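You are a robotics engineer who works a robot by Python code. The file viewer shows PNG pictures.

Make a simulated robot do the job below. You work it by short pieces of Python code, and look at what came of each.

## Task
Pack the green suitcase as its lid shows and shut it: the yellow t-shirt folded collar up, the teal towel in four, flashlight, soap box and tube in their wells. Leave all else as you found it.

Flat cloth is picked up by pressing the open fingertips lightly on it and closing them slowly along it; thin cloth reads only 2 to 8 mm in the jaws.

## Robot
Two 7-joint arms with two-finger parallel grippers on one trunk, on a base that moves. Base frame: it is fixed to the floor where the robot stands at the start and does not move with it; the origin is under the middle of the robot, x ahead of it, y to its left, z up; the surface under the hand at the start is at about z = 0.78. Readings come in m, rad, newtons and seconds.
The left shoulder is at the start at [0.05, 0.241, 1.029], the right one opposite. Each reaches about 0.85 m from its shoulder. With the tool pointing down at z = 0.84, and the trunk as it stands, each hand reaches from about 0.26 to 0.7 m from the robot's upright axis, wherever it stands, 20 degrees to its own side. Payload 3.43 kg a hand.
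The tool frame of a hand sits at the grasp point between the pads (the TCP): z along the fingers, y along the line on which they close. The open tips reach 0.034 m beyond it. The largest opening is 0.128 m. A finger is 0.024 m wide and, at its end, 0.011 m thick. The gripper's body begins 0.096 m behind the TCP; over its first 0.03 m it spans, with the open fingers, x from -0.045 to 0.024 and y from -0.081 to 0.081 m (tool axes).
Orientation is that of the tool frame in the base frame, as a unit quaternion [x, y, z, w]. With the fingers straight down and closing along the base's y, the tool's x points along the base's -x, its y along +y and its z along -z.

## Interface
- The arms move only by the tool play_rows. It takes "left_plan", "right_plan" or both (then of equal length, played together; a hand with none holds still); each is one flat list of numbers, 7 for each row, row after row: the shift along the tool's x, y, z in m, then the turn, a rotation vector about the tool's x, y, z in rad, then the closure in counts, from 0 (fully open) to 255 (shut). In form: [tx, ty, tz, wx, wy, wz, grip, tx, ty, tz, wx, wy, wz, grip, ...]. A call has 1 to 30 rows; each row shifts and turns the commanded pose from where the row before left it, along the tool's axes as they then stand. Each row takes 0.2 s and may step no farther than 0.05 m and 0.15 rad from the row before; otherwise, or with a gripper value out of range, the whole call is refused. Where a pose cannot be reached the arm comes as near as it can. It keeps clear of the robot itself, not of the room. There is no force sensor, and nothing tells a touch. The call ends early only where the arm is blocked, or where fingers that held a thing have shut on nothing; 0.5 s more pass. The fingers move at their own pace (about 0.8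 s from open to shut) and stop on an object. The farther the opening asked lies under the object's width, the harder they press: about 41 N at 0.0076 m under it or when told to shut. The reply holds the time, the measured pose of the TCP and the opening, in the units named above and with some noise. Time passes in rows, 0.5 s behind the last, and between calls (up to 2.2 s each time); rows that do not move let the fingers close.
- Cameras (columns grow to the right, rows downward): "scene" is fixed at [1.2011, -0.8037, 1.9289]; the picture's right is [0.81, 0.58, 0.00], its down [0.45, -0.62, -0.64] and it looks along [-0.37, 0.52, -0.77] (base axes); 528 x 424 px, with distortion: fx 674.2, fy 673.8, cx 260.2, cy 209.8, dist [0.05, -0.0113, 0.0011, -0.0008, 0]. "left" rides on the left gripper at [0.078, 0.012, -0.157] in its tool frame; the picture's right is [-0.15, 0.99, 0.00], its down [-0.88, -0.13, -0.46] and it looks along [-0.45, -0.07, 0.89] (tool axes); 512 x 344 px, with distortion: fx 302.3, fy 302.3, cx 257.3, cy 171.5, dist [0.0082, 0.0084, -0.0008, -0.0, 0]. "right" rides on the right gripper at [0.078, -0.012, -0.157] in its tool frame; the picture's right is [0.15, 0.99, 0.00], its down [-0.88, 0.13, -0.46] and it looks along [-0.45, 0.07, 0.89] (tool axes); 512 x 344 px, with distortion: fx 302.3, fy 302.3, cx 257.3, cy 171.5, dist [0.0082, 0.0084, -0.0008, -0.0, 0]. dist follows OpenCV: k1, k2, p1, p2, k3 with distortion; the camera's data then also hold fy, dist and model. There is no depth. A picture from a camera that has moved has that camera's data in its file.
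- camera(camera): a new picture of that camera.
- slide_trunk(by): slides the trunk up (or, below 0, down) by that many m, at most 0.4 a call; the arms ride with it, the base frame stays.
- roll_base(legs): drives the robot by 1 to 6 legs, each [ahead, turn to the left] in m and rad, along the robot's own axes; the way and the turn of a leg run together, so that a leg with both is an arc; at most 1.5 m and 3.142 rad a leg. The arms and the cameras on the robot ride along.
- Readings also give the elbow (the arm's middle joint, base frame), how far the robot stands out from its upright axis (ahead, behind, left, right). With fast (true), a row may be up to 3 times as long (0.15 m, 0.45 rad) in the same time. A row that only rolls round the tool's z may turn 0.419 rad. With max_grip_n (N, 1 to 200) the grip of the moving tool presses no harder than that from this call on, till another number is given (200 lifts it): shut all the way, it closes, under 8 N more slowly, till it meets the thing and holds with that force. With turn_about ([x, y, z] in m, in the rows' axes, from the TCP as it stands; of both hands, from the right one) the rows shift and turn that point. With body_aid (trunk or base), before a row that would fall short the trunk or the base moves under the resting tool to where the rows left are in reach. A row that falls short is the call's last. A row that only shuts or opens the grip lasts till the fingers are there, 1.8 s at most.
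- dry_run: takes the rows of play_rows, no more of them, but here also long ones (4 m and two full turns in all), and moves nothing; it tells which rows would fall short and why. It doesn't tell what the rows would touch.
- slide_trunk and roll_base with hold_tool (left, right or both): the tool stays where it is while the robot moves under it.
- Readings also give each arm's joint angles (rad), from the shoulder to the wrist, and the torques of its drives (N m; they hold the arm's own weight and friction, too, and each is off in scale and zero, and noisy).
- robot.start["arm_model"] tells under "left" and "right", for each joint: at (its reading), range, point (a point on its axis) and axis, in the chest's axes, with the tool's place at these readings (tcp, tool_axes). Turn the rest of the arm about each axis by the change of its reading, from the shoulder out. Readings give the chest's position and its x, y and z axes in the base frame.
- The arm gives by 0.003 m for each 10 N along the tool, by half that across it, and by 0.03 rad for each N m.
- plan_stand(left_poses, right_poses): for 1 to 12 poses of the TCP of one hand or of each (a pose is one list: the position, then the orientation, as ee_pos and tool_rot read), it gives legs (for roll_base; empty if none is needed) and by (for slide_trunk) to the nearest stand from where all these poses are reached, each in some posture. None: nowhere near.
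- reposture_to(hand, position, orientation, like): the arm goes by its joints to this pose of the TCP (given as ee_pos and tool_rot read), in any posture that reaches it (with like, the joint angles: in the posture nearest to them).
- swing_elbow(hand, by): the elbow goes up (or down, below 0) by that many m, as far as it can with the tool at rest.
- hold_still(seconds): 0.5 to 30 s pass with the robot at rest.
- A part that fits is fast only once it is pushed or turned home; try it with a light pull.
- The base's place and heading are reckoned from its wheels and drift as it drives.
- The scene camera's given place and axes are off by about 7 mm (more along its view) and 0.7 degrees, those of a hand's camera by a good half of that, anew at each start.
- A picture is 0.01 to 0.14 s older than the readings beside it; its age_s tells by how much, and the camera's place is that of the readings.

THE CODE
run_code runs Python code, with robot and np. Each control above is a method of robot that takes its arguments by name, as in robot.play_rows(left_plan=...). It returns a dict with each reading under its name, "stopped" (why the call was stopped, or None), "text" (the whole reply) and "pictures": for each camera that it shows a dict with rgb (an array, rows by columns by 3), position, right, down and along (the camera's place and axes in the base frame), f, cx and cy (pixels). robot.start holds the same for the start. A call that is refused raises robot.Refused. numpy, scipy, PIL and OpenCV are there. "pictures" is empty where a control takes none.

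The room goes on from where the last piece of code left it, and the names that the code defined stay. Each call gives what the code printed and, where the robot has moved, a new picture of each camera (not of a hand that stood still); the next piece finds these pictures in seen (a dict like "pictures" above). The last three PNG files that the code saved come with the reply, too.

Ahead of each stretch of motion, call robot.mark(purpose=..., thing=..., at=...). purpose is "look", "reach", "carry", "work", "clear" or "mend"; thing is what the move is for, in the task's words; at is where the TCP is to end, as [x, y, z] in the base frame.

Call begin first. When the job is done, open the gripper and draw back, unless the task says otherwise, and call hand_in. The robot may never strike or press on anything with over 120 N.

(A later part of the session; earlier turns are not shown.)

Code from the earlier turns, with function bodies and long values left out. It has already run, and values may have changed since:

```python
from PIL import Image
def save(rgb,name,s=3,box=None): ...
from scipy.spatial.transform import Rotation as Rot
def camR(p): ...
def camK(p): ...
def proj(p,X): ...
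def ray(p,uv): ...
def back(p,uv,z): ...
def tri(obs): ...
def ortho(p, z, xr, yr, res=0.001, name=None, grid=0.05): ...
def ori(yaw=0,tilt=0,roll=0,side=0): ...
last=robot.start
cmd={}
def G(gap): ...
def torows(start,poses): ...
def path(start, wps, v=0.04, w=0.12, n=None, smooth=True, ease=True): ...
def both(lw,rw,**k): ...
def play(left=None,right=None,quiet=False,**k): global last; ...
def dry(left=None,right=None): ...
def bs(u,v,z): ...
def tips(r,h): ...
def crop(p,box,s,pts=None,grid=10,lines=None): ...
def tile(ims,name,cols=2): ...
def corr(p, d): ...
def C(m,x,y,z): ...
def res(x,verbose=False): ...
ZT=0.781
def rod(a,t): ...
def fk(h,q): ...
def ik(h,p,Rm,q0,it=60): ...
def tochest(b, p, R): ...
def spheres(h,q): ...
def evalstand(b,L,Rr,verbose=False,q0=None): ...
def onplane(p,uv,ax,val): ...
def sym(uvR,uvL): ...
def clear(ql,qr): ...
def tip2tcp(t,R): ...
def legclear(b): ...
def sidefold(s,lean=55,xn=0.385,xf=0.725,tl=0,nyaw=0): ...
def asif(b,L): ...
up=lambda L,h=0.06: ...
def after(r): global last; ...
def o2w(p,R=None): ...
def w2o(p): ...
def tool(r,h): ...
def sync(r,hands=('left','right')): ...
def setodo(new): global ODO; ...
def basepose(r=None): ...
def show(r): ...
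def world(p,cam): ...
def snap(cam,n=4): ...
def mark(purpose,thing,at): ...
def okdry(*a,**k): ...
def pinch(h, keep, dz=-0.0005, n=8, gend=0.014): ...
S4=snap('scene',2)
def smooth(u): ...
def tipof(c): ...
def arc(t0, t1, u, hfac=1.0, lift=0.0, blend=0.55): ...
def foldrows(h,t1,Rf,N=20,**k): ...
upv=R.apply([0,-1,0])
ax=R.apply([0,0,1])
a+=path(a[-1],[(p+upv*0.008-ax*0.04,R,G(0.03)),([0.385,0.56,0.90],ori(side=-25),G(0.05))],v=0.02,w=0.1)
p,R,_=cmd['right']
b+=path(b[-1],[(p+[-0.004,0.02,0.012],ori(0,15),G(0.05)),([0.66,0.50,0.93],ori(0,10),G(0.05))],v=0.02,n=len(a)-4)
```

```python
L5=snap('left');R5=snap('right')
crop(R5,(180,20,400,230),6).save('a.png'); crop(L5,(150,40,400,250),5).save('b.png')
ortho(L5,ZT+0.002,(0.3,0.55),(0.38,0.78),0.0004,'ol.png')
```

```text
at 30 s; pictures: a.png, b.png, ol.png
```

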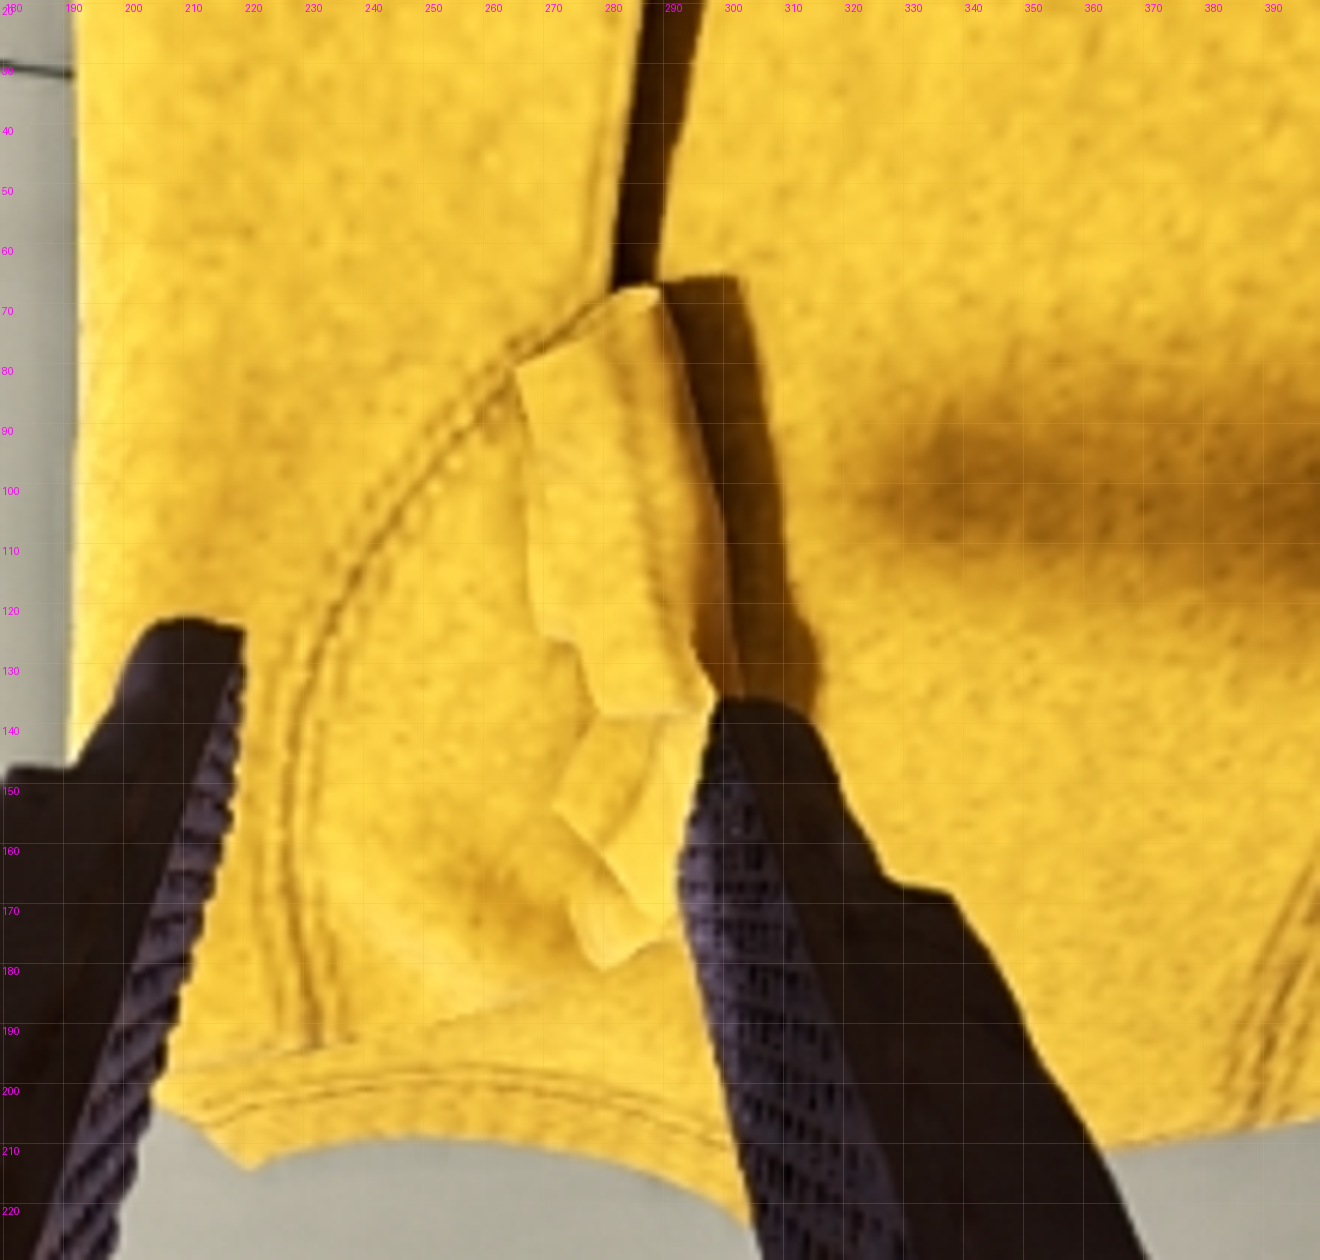

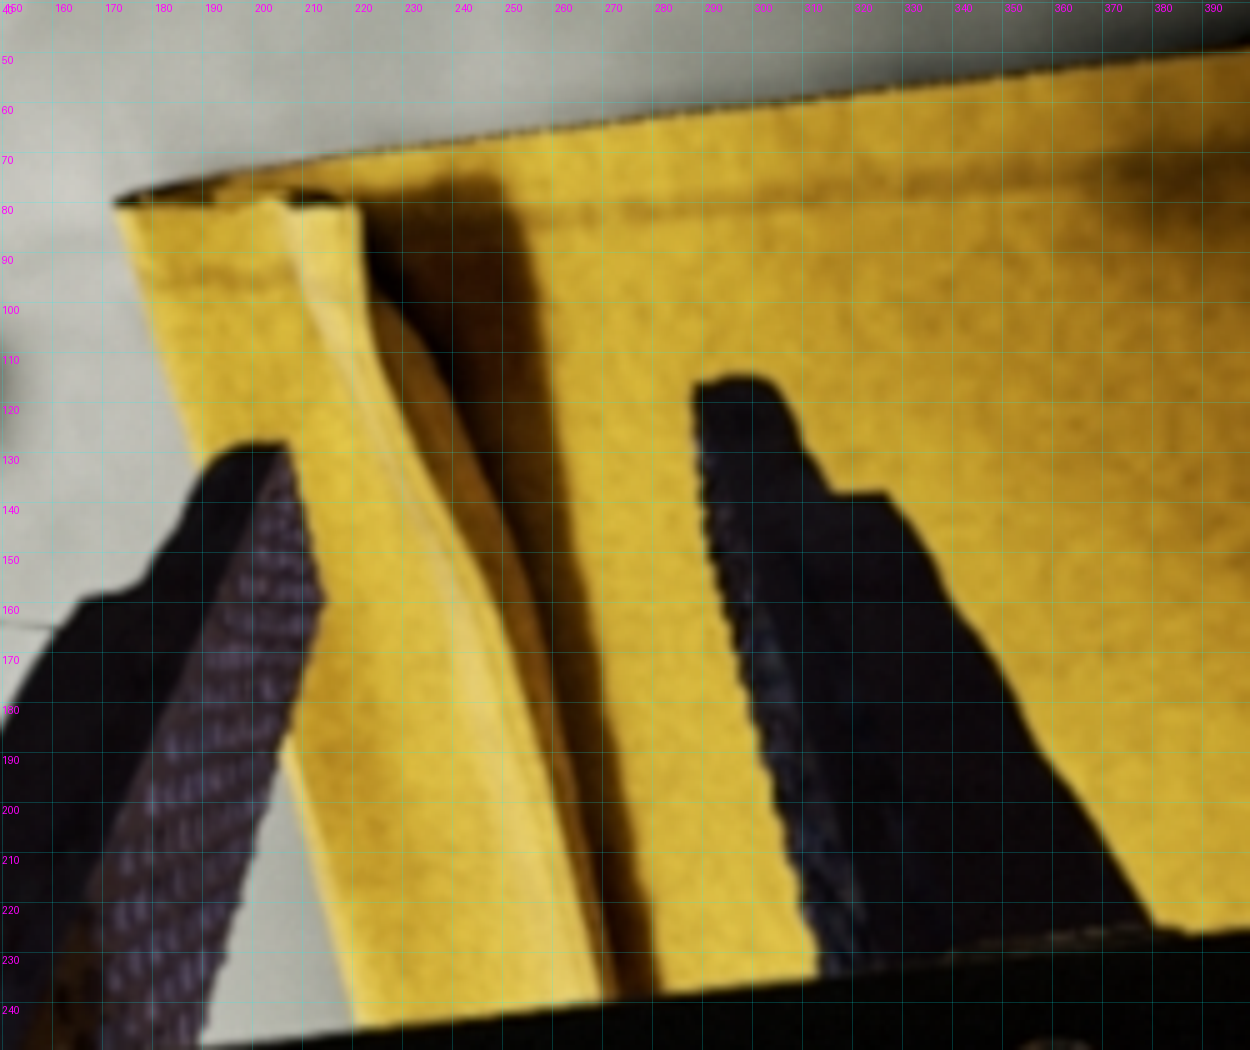

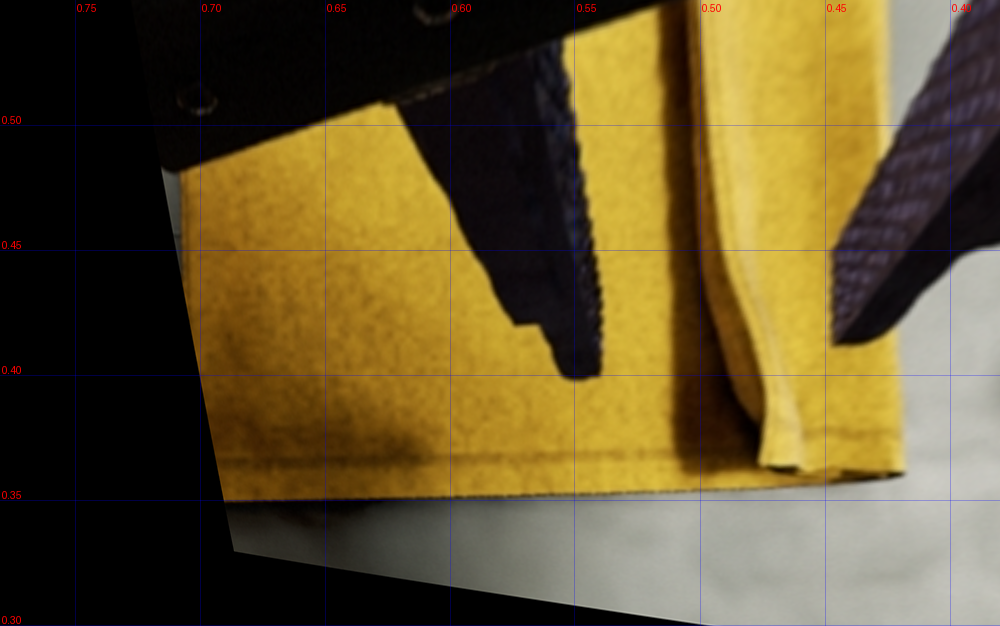

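```python
def simclear(a,b):
    bp=basepose(); q={h:np.array(last[h+'_joint angles']) for h in ('left','right')}
    a=a or [cmd['left']]; b=b or [cmd['right']]; n=max(len(a),len(b)); a=a+[a[-1]]*(n-len(a)); b=b+[b[-1]]*(n-len(b))
    e=evalstand(bp,[x[:2] for x in a],[x[:2] for x in b],q0=q); print('model: ik err %.3f, arms %.3f, chest %.3f, min elbow %.2f'%e); return e
g1=G(0.042)
lw=[([0.47,0.72,0.94],ori(),g1),([0.63,0.775,0.93],ori(),g1),([0.714,0.776,0.885],ori(),g1)]
rw=[([0.52,0.48,0.94],ori(),g1),([0.40,0.57,0.93],ori(),g1),([0.376,0.678,0.885],ori(),g1)]
a,b=both(lw,rw); simclear(a,b)
if okdry(a,b):
    mark('reach','yellow t-shirt',[0.714,0.776,0.815]); play(a,b)
    L6=snap('left');R6=snap('right')
    ortho(R6,ZT+0.002,(0.28,0.53),(0.5,0.85),0.0005,'or.png'); ortho(L6,ZT+0.002,(0.62,0.87),(0.55,0.9),0.0005,'ol.png')
```

```text
model: ik err 0.000, arms 0.043, chest 0.047, min elbow 0.73
every row is in reach
left pos [0.7137 0.7762 0.885 ] err [-0.3  0.2 -0. ] rot err 0.006 gap 0.0418 q [1.785, 0.325, -2.093, 0.735, -1.096, 1.435, -2.833]
right pos [0.3757 0.6779 0.8852] err [-0.3 -0.1  0.2] rot err 0.003 gap 0.0432 q [1.726, -0.25, -1.62, 1.555, -1.415, 1.485, -1.337]
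t 33.2 stopped None base [0.082 0.525 0.401 1.099]
at 33 s; pictures: scene, right, left, or.png, ol.png
```

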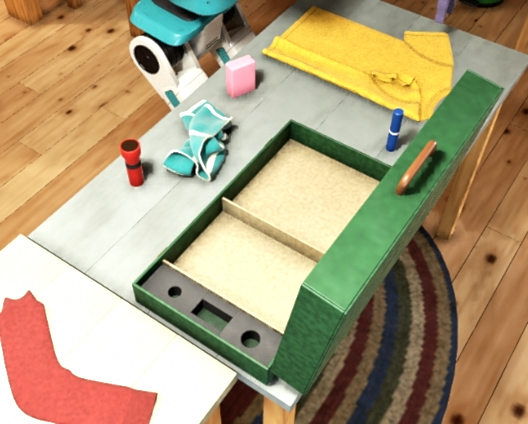

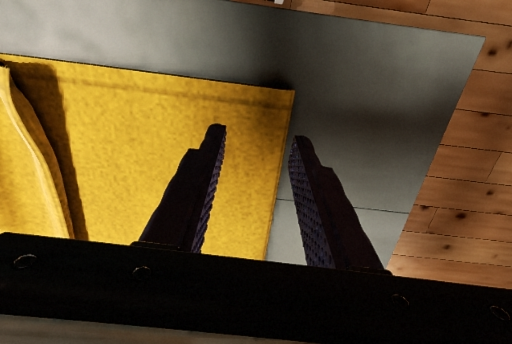

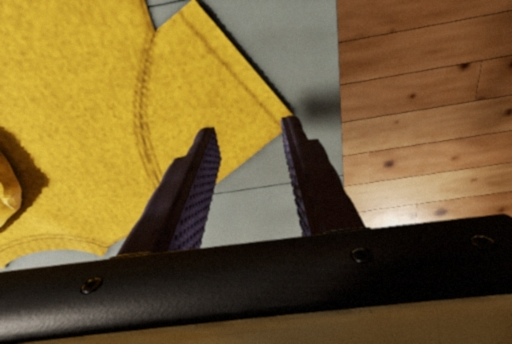

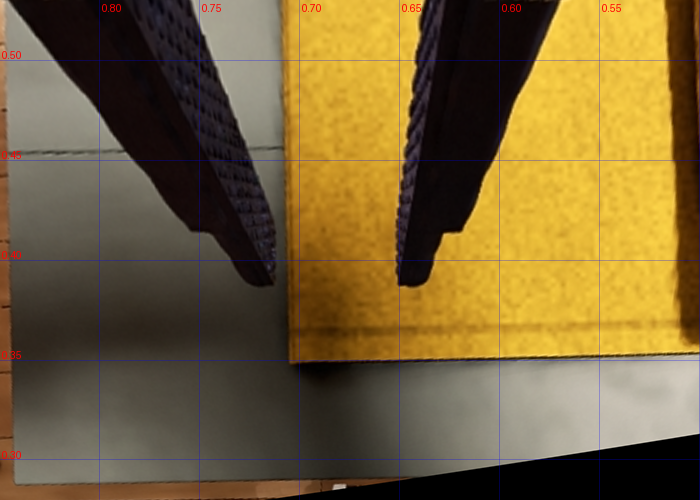

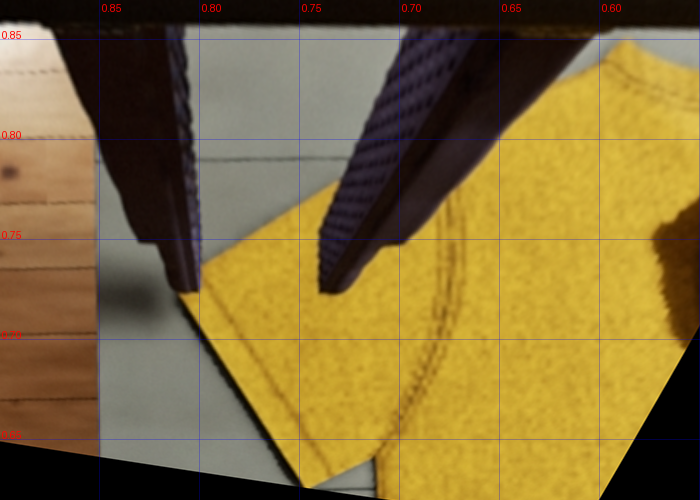

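```python
def pinch(h,keep,dz=0.0,n=7,gend=0.014,lag=0.3):
    p,R,g=cmd[h]; gap0=0.1282*(1-g/255); gaps=list(np.linspace(gap0,gend,n+1)[1:])+[0,0]; out=[]; prev=gap0
    k=np.zeros(3) if keep is None else np.array(keep,float)
    for gp in gaps:
        e=lag*max(prev,0.005)+(1-lag)*max(gp,0.005)
        out.append((p+k*(gap0-e)/2+[0,0,dz],R,G(gp))); prev=gp
    return out
a,b=both([([0.718,0.776,0.826],ori(),g1)],[([0.372,0.676,0.826],ori(),g1)],v=0.035)
for z in (0.819,0.815):
    a.append((np.array([0.718,0.776,z]),ori(),g1)); b.append((np.array([0.372,0.676,z]),ori(),g1))
r=play(a,b)
ez=[tool(r,h)[0][2]-cmd[h][0][2] for h in ('left','right')]
if all(0.0005<e<0.004 for e in ez):
    mark('work','yellow t-shirt',[0.718,0.757,0.815])
    r=play(pinch('left',[0,-1,0]),pinch('right',[0,-1,0]))
    S4=snap('scene',2); ortho(S4,ZT+0.003,(0.25,1.0),(0.15,0.92),0.0007,'o.png')
```

```text
left pos [0.7177 0.7757 0.8164] err [-0.3 -0.3  1.4] rot err 0.006 gap 0.0418 q [1.655, 0.3, -2.089, 0.677, -1.127, 1.332, -2.85]
right pos [0.3718 0.6769 0.8164] err [-0.2  0.9  1.4] rot err 0.003 gap 0.041 q [1.618, -0.265, -1.752, 1.56, -1.52, 1.377, -1.316]
t 34.9 stopped None base [0.082 0.525 0.401 1.099]
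left pos [0.7179 0.7577 0.8166] err [-0.1  0.2  1.6] rot err 0.004 gap 0.0032 q [1.651, 0.264, -2.084, 0.667, -1.129, 1.339, -2.824]
right pos [0.3716 0.6594 0.8166] err [-0.4  1.9  1.6] rot err 0.006 gap 0.0043 q [1.623, -0.206, -1.756, 1.641, -1.531, 1.365, -1.297]
t 36.9 stopped None base [0.082 0.525 0.401 1.099]
at 38 s; pictures: scene, right, left, o.png
```

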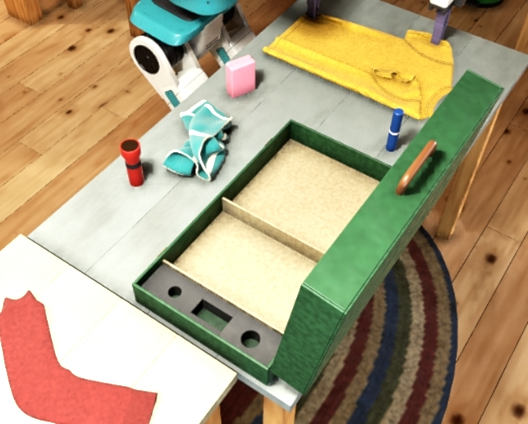

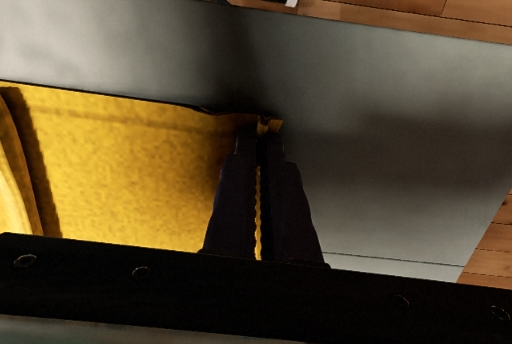

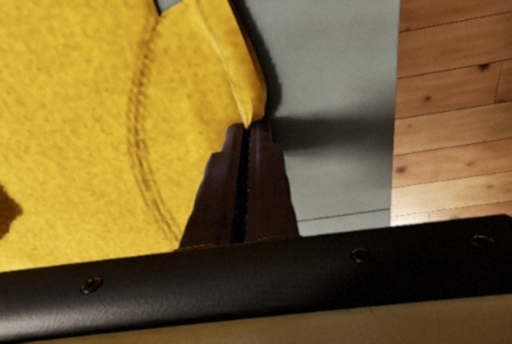

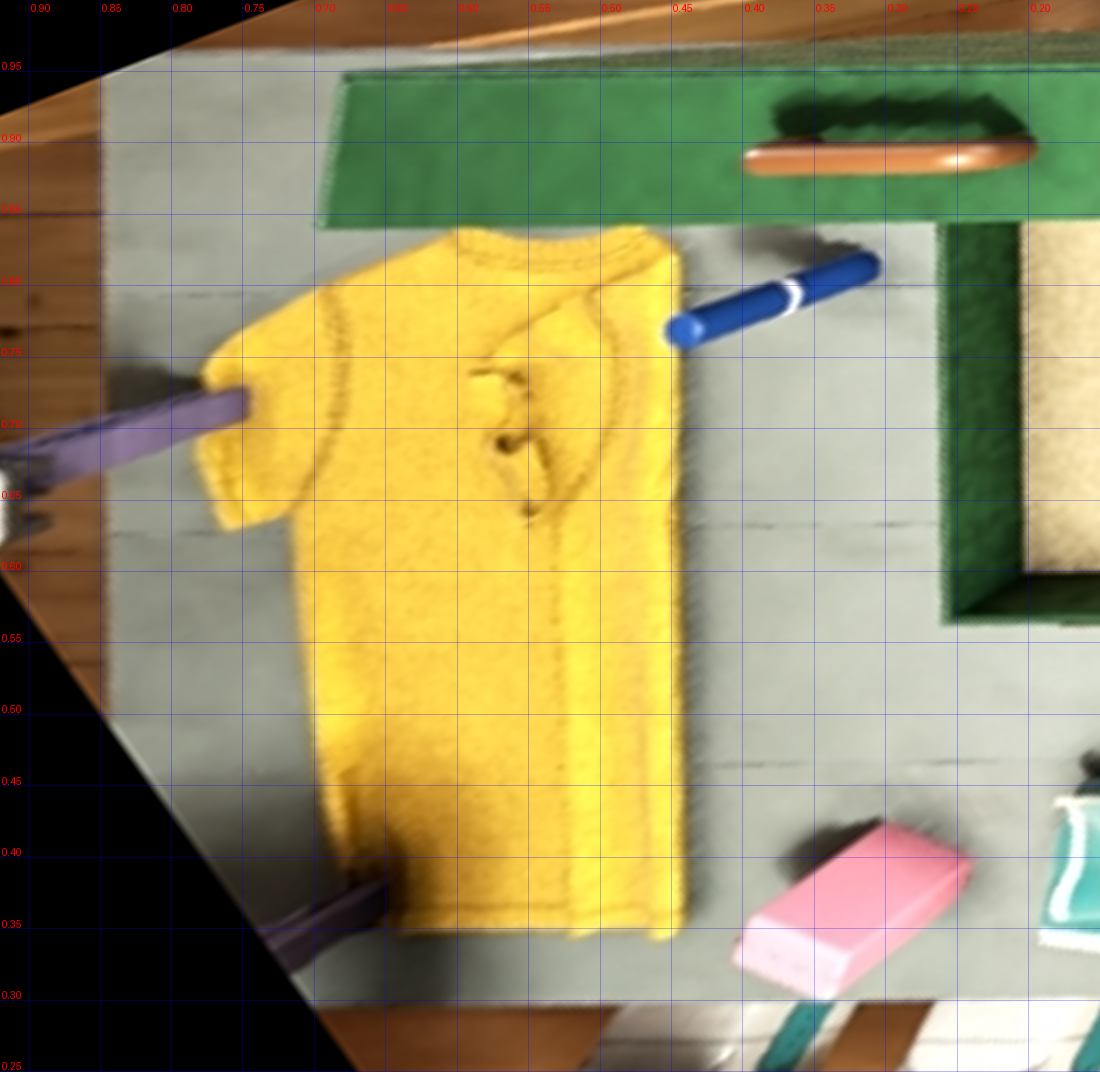

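```python
a=foldrows('left',[0.718,0.517,ZT+0.026],lambda u: ori(0,11*smooth(u)),hfac=0.9)
b=foldrows('right',[0.372,0.618,ZT+0.017],lambda u: ori(side=52*smooth((u-0.1)/0.9)),lift=0.012)
simclear(a,b)
if okdry(a,b):
    mark('work','yellow t-shirt',a[-1][0]); play(a,b)
    S5=snap('scene',2); crop(S5,(230,0,470,160),6,grid=0).save('a.png'); ortho(S5,ZT+0.005,(0.25,1.0),(0.15,0.92),0.0007,'o.png')
    L6=snap('left');ortho(L6,ZT+0.008,(0.62,0.87),(0.38,0.73),0.0005,'ol.png')
```

```text
model: ik err 0.000, arms 0.059, chest 0.041, min elbow 0.64
every row is in reach
left pos [0.7113 0.517  0.8405] err [-0.3  0.   0.1] rot err 0.006 gap 0.0032 q [1.688, -0.18, -2.087, 0.623, -1.187, 1.227, -2.395]
right pos [0.372  0.5919 0.819 ] err [0.  0.7 0.1] rot err 0.003 gap 0.0043 q [1.257, 0.667, -1.775, 2.25, -2.14, 0.524, -1.414]
t 42.2 stopped None base [0.082 0.525 0.401 1.098]
at 42 s; pictures: scene, right, left, a.png, o.png, ol.png
```

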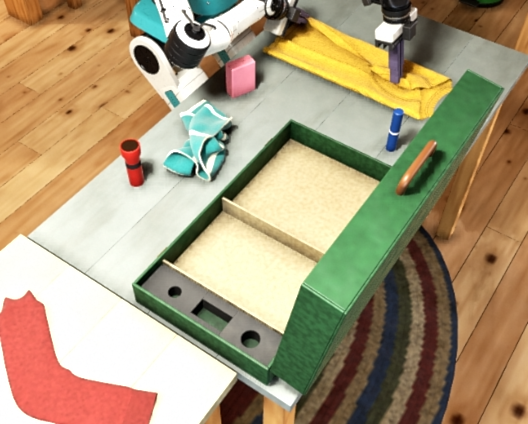

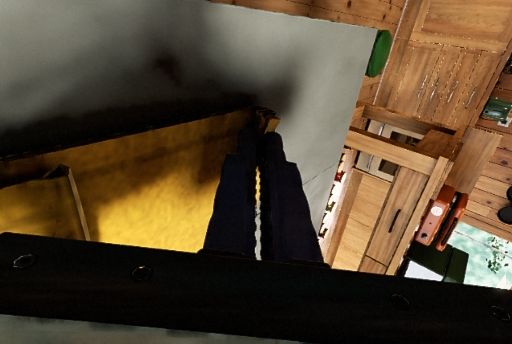

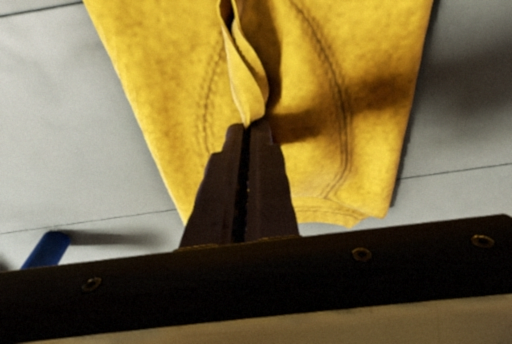

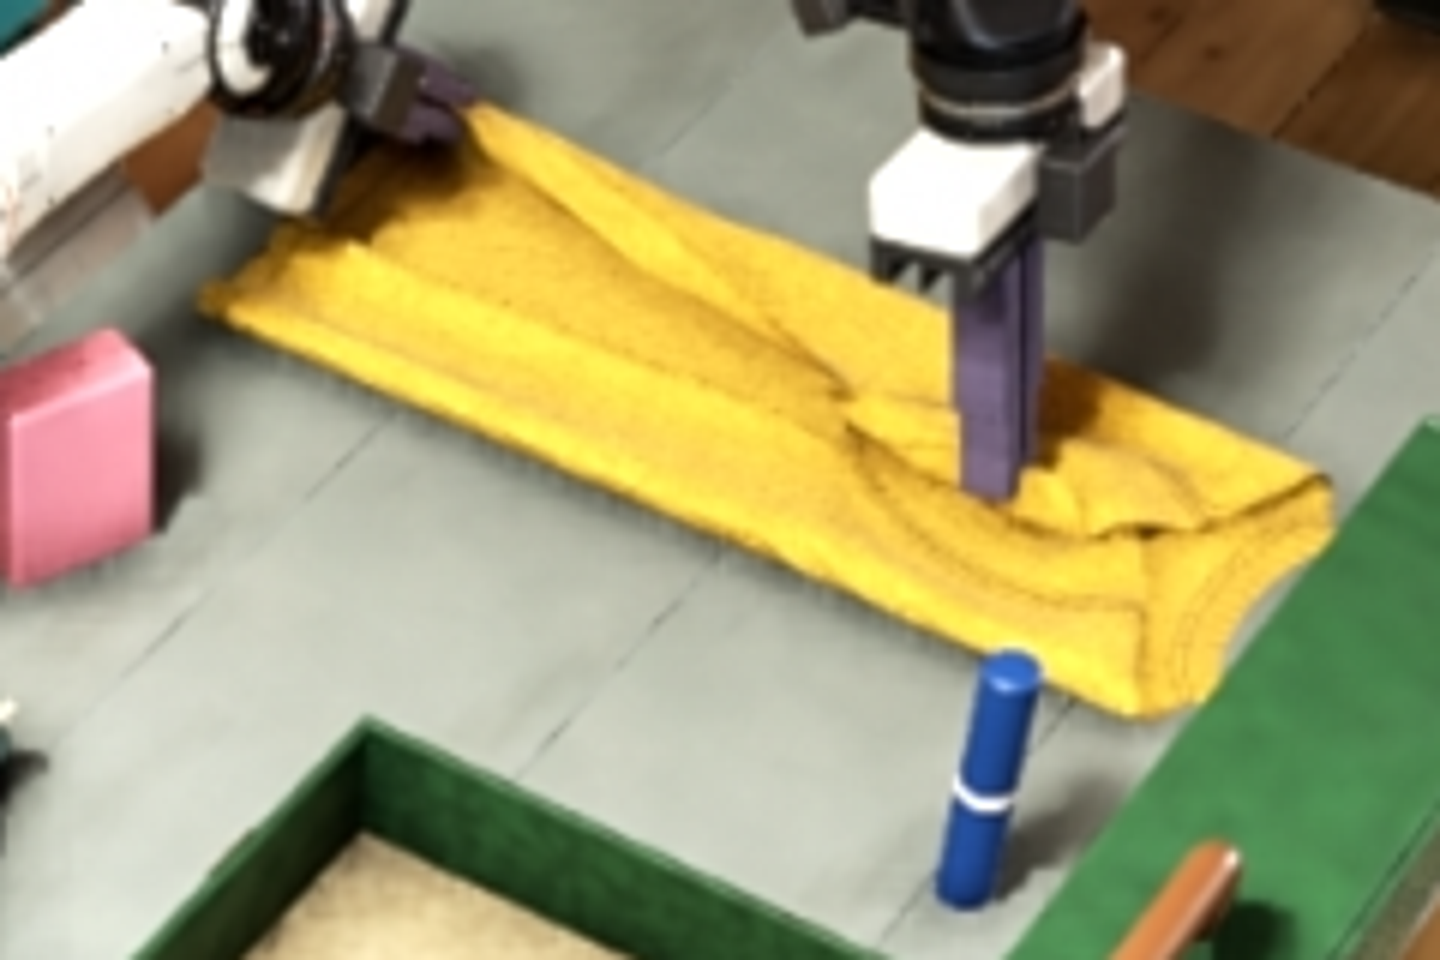

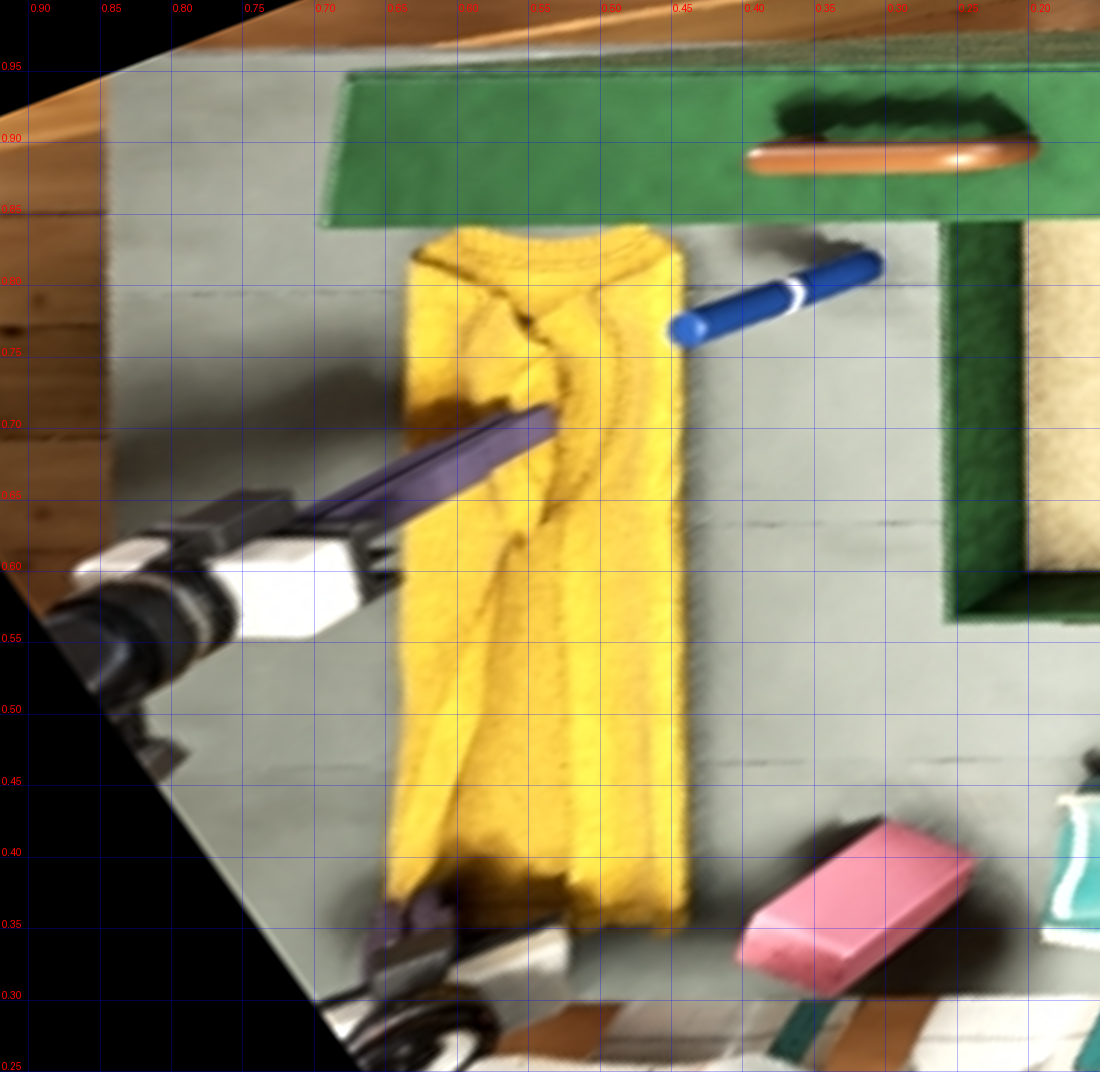

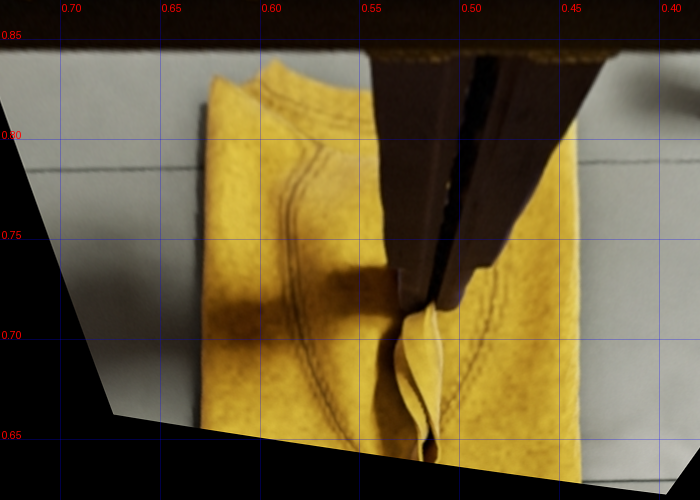

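```python
p,R,_=cmd['right']; upv=R.apply([0,1,0]); ax=R.apply([0,0,1])
b0=[(p+upv*0.004,R,G(0.016)),(p+upv*0.010,R,G(0.028)),(p+upv*0.013,R,G(0.03)),(p+upv*0.013,R,G(0.03))]
b0+=path(b0[-1],[(p+upv*0.004-ax*0.045,R,G(0.03))],v=0.015,ease=False)
pl,Rl,_=cmd['left']
a0=[(pl,Rl,G(0.016)),(pl,Rl,G(0.03)),(pl,Rl,G(0.045)),(pl,Rl,G(0.045))]
a0+=path(a0[-1],[(pl+[-0.004,-0.012,0.04],ori(0,13),G(0.045))],n=len(b0)-4,ease=False)
RL=ori(90,side=0); 
def lean(yaw,side,tilt=0): return Rot.from_euler('y',-tilt,degrees=True)*Rot.from_euler('x',side,degrees=True)*ori(yaw)
RL=lean(90,-15); RR=lean(-90,15)
def two(sa,lw,sb,rw,**k):
    a=path(sa,lw,**k); b=path(sb,rw,**k)
    while len(a)!=len(b):
        k=dict(k); k['n']=max(len(a),len(b)); a=path(sa,lw,**k); b=path(sb,rw,**k)
    return a,b
a1,b1=two(a0[-1],[([0.55,0.62,0.93],lean(45,-8),g1),(tip2tcp([0.385,0.612,0.86],RL),RL,g1)],b0[-1],[([0.40,0.46,0.92],lean(-35,28),g1),(tip2tcp([0.385,0.458,0.86],RR),RR,g1)],w=0.14)
a=a0+a1;b=b0+b1; simclear(a,b)
if okdry(a,b):
    mark('clear','yellow t-shirt',a0[-1][0]); 
    play(a0,b0,quiet=True); mark('reach','yellow t-shirt',[0.38,0.61,0.82]); play(a1,b1)
    L6=snap('left');R6=snap('right');S6=snap('scene')
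    tile([Image.fromarray(ortho(R6,ZT+0.005,(0.28,0.63),(0.35,0.7),0.0005,'t1.png')) and Image.open('t1.png'),Image.fromarray(ortho(L6,ZT+0.005,(0.28,0.63),(0.35,0.7),0.0005,'t2.png')) and Image.open('t2.png')][::-1],'b.png')
    crop(S6,(230,0,470,160),6,grid=0).save('a.png'); ortho(S6,ZT+0.005,(0.25,1.0),(0.15,0.92),0.0007,'o.png')
```

```text
model: ik err 0.000, arms 0.047, chest 0.041, min elbow 0.64
every row is in reach
left pos [0.3851 0.6202 0.8932] err [ 0.1 -0.6  0.4] rot err 0.002 gap 0.0421 q [2.297, 0.648, -2.234, 2.361, -1.211, 0.815, -0.166]
right pos [0.3847 0.45   0.893 ] err [-0.3  0.8  0.2] rot err 0.006 gap 0.0425 q [1.887, 0.735, -1.798, 2.353, -1.421, 1.14, 0.014]
t 47.6 stopped None base [0.082 0.525 0.401 1.098]
at 48 s; pictures: scene, right, left, b.png, a.png, o.png
```

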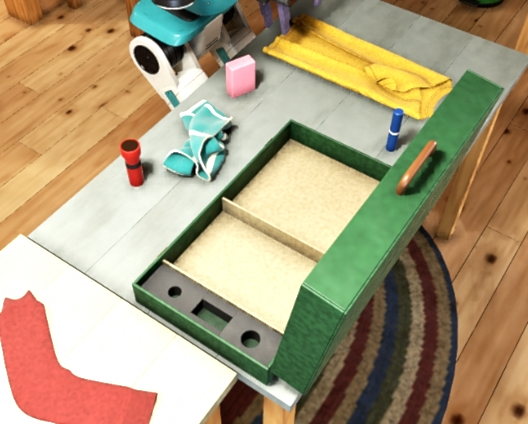

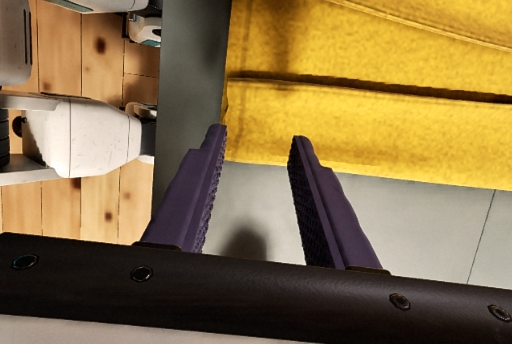

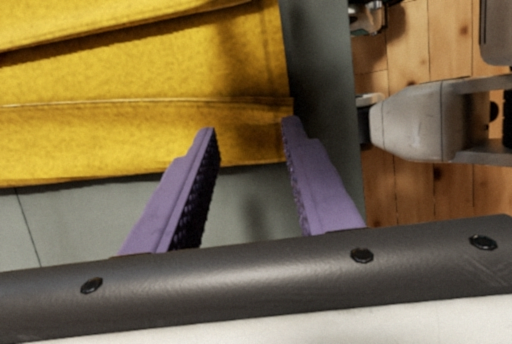

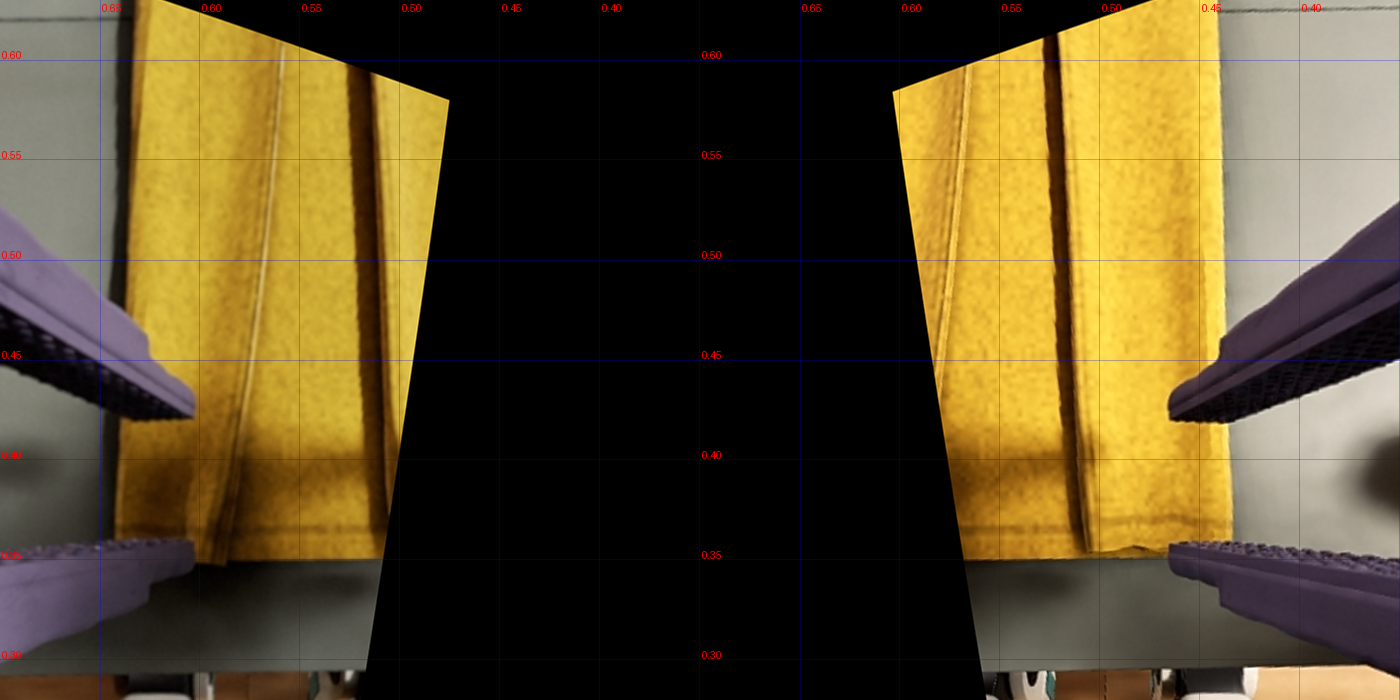

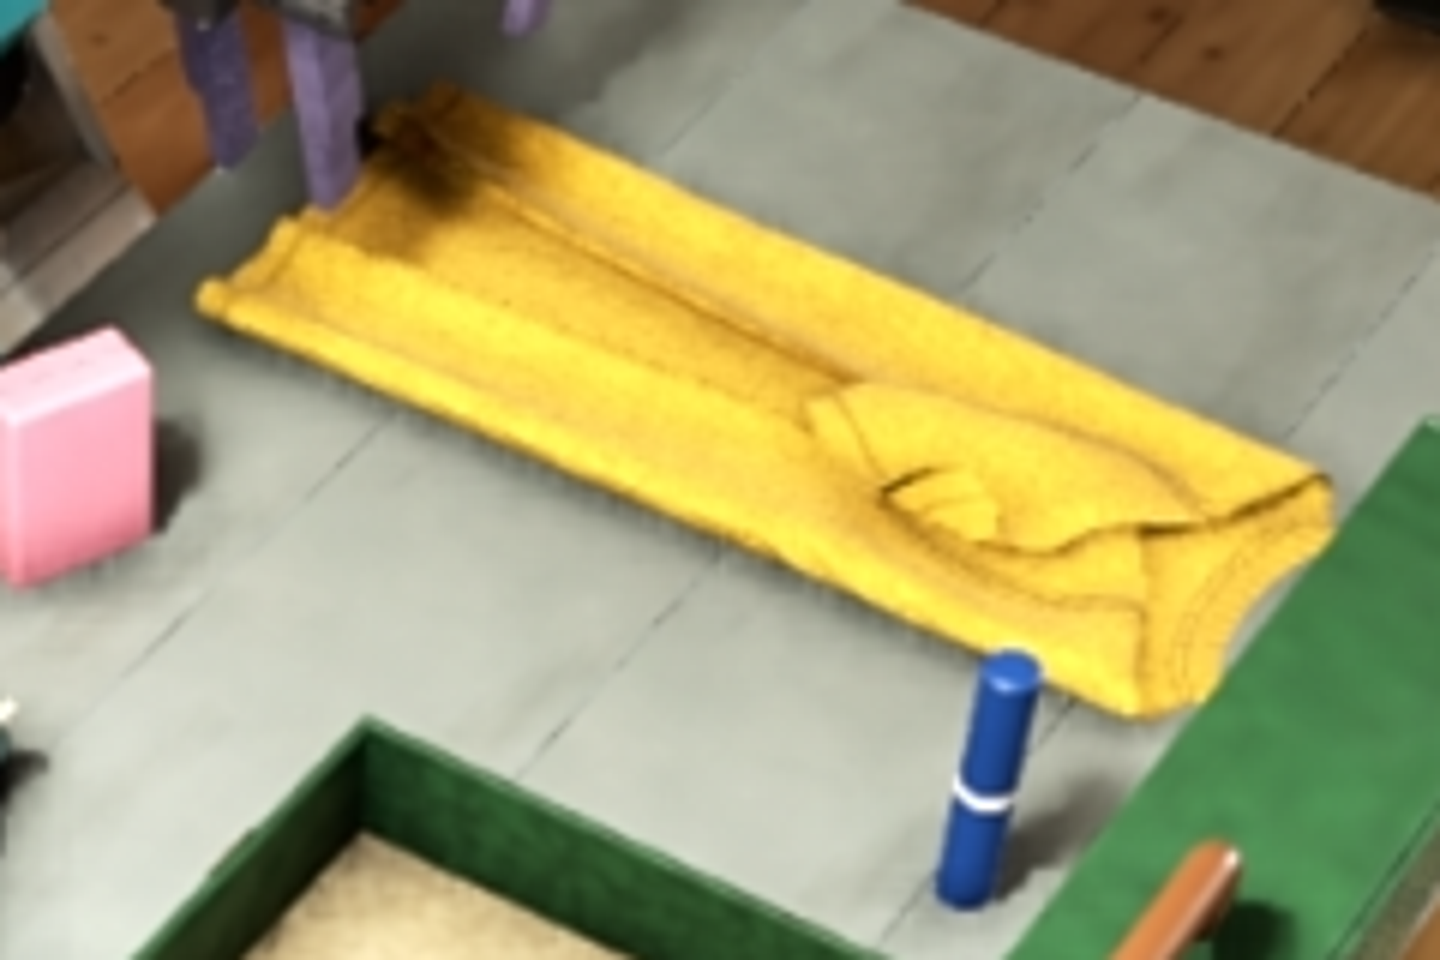

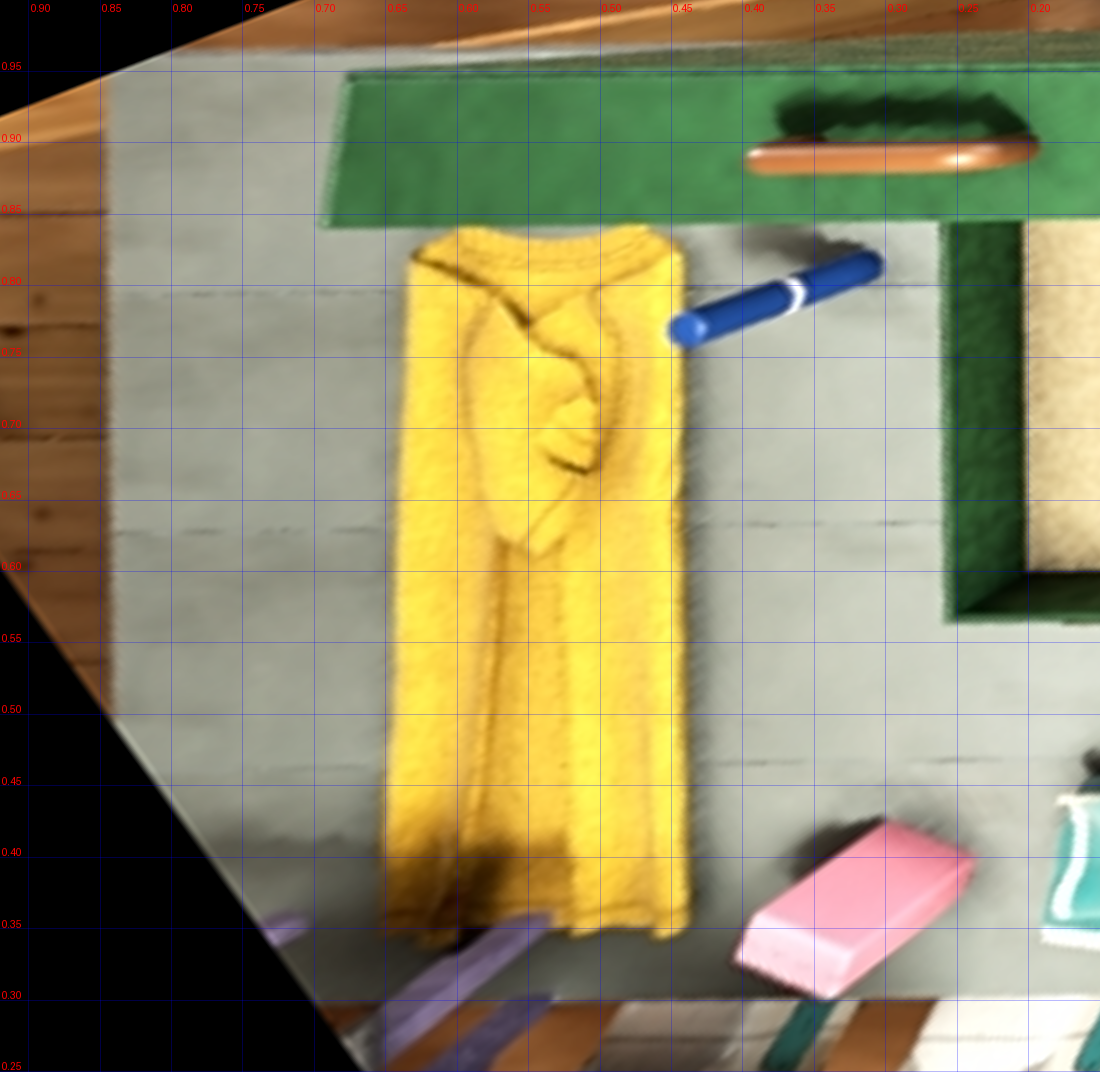

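```python
tl=np.array([0.380,0.607,0.7865]); tr=np.array([0.381,0.471,0.7865])
def descend(h,t,R,g,pre=0.012):
    return [(tip2tcp(t+[0,0,pre],R),R,g)]
a,b=both(descend('left',tl,RL,g1),descend('right',tr,RR,g1),v=0.03)
for dz in (0.005,0):
    a.append((tip2tcp(tl+[0,0,dz],RL),RL,g1)); b.append((tip2tcp(tr+[0,0,dz],RR),RR,g1))
if okdry(a,b):
    r=play(a,b)
    ez=[tool(r,h)[0][2]-cmd[h][0][2] for h in ('left','right')]
    if all(0.0007<e<0.004 for e in ez):
        mark('work','yellow t-shirt',tl+[0.02,0,0.033])
        r=play(pinch('left',[1,0,0]),pinch('right',[1,0,0]))
    L4=snap('left',2);R4=snap('right',2);S4=snap('scene',2)
    tile([crop(L4,(130,20,400,260),3,grid=0),crop(R4,(130,20,400,260),3,grid=0)],'a.png')
    crop(S4,(230,0,470,160),6,grid=0).save('b.png')
```

```text
every row is in reach
left pos [0.3799 0.6156 0.8207] err [-0.1 -0.2  1.4] rot err 0.004 gap 0.0421 q [1.991, 0.637, -2.211, 2.36, -1.606, 0.81, 0.045]
right pos [0.381  0.4633 0.8204] err [-0.   1.1  1.1] rot err 0.006 gap 0.0425 q [1.73, 0.649, -1.932, 2.332, -1.698, 1.033, 0.12]
t 49.1 stopped None base [0.082 0.525 0.401 1.098]
left pos [0.3977 0.6155 0.8205] err [-0.8 -0.3  1.2] rot err 0.005 gap 0.0076 q [1.979, 0.642, -2.201, 2.297, -1.552, 0.815, -0.031]
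right pos [0.3993 0.4632 0.8202] err [-0.2  1.   0.9] rot err 0.007 gap 0.0065 q [1.723, 0.654, -1.922, 2.265, -1.651, 1.031, 0.045]
t 51.1 stopped None base [0.082 0.525 0.401 1.098]
at 51 s; pictures: scene, right, left, a.png, b.png
```

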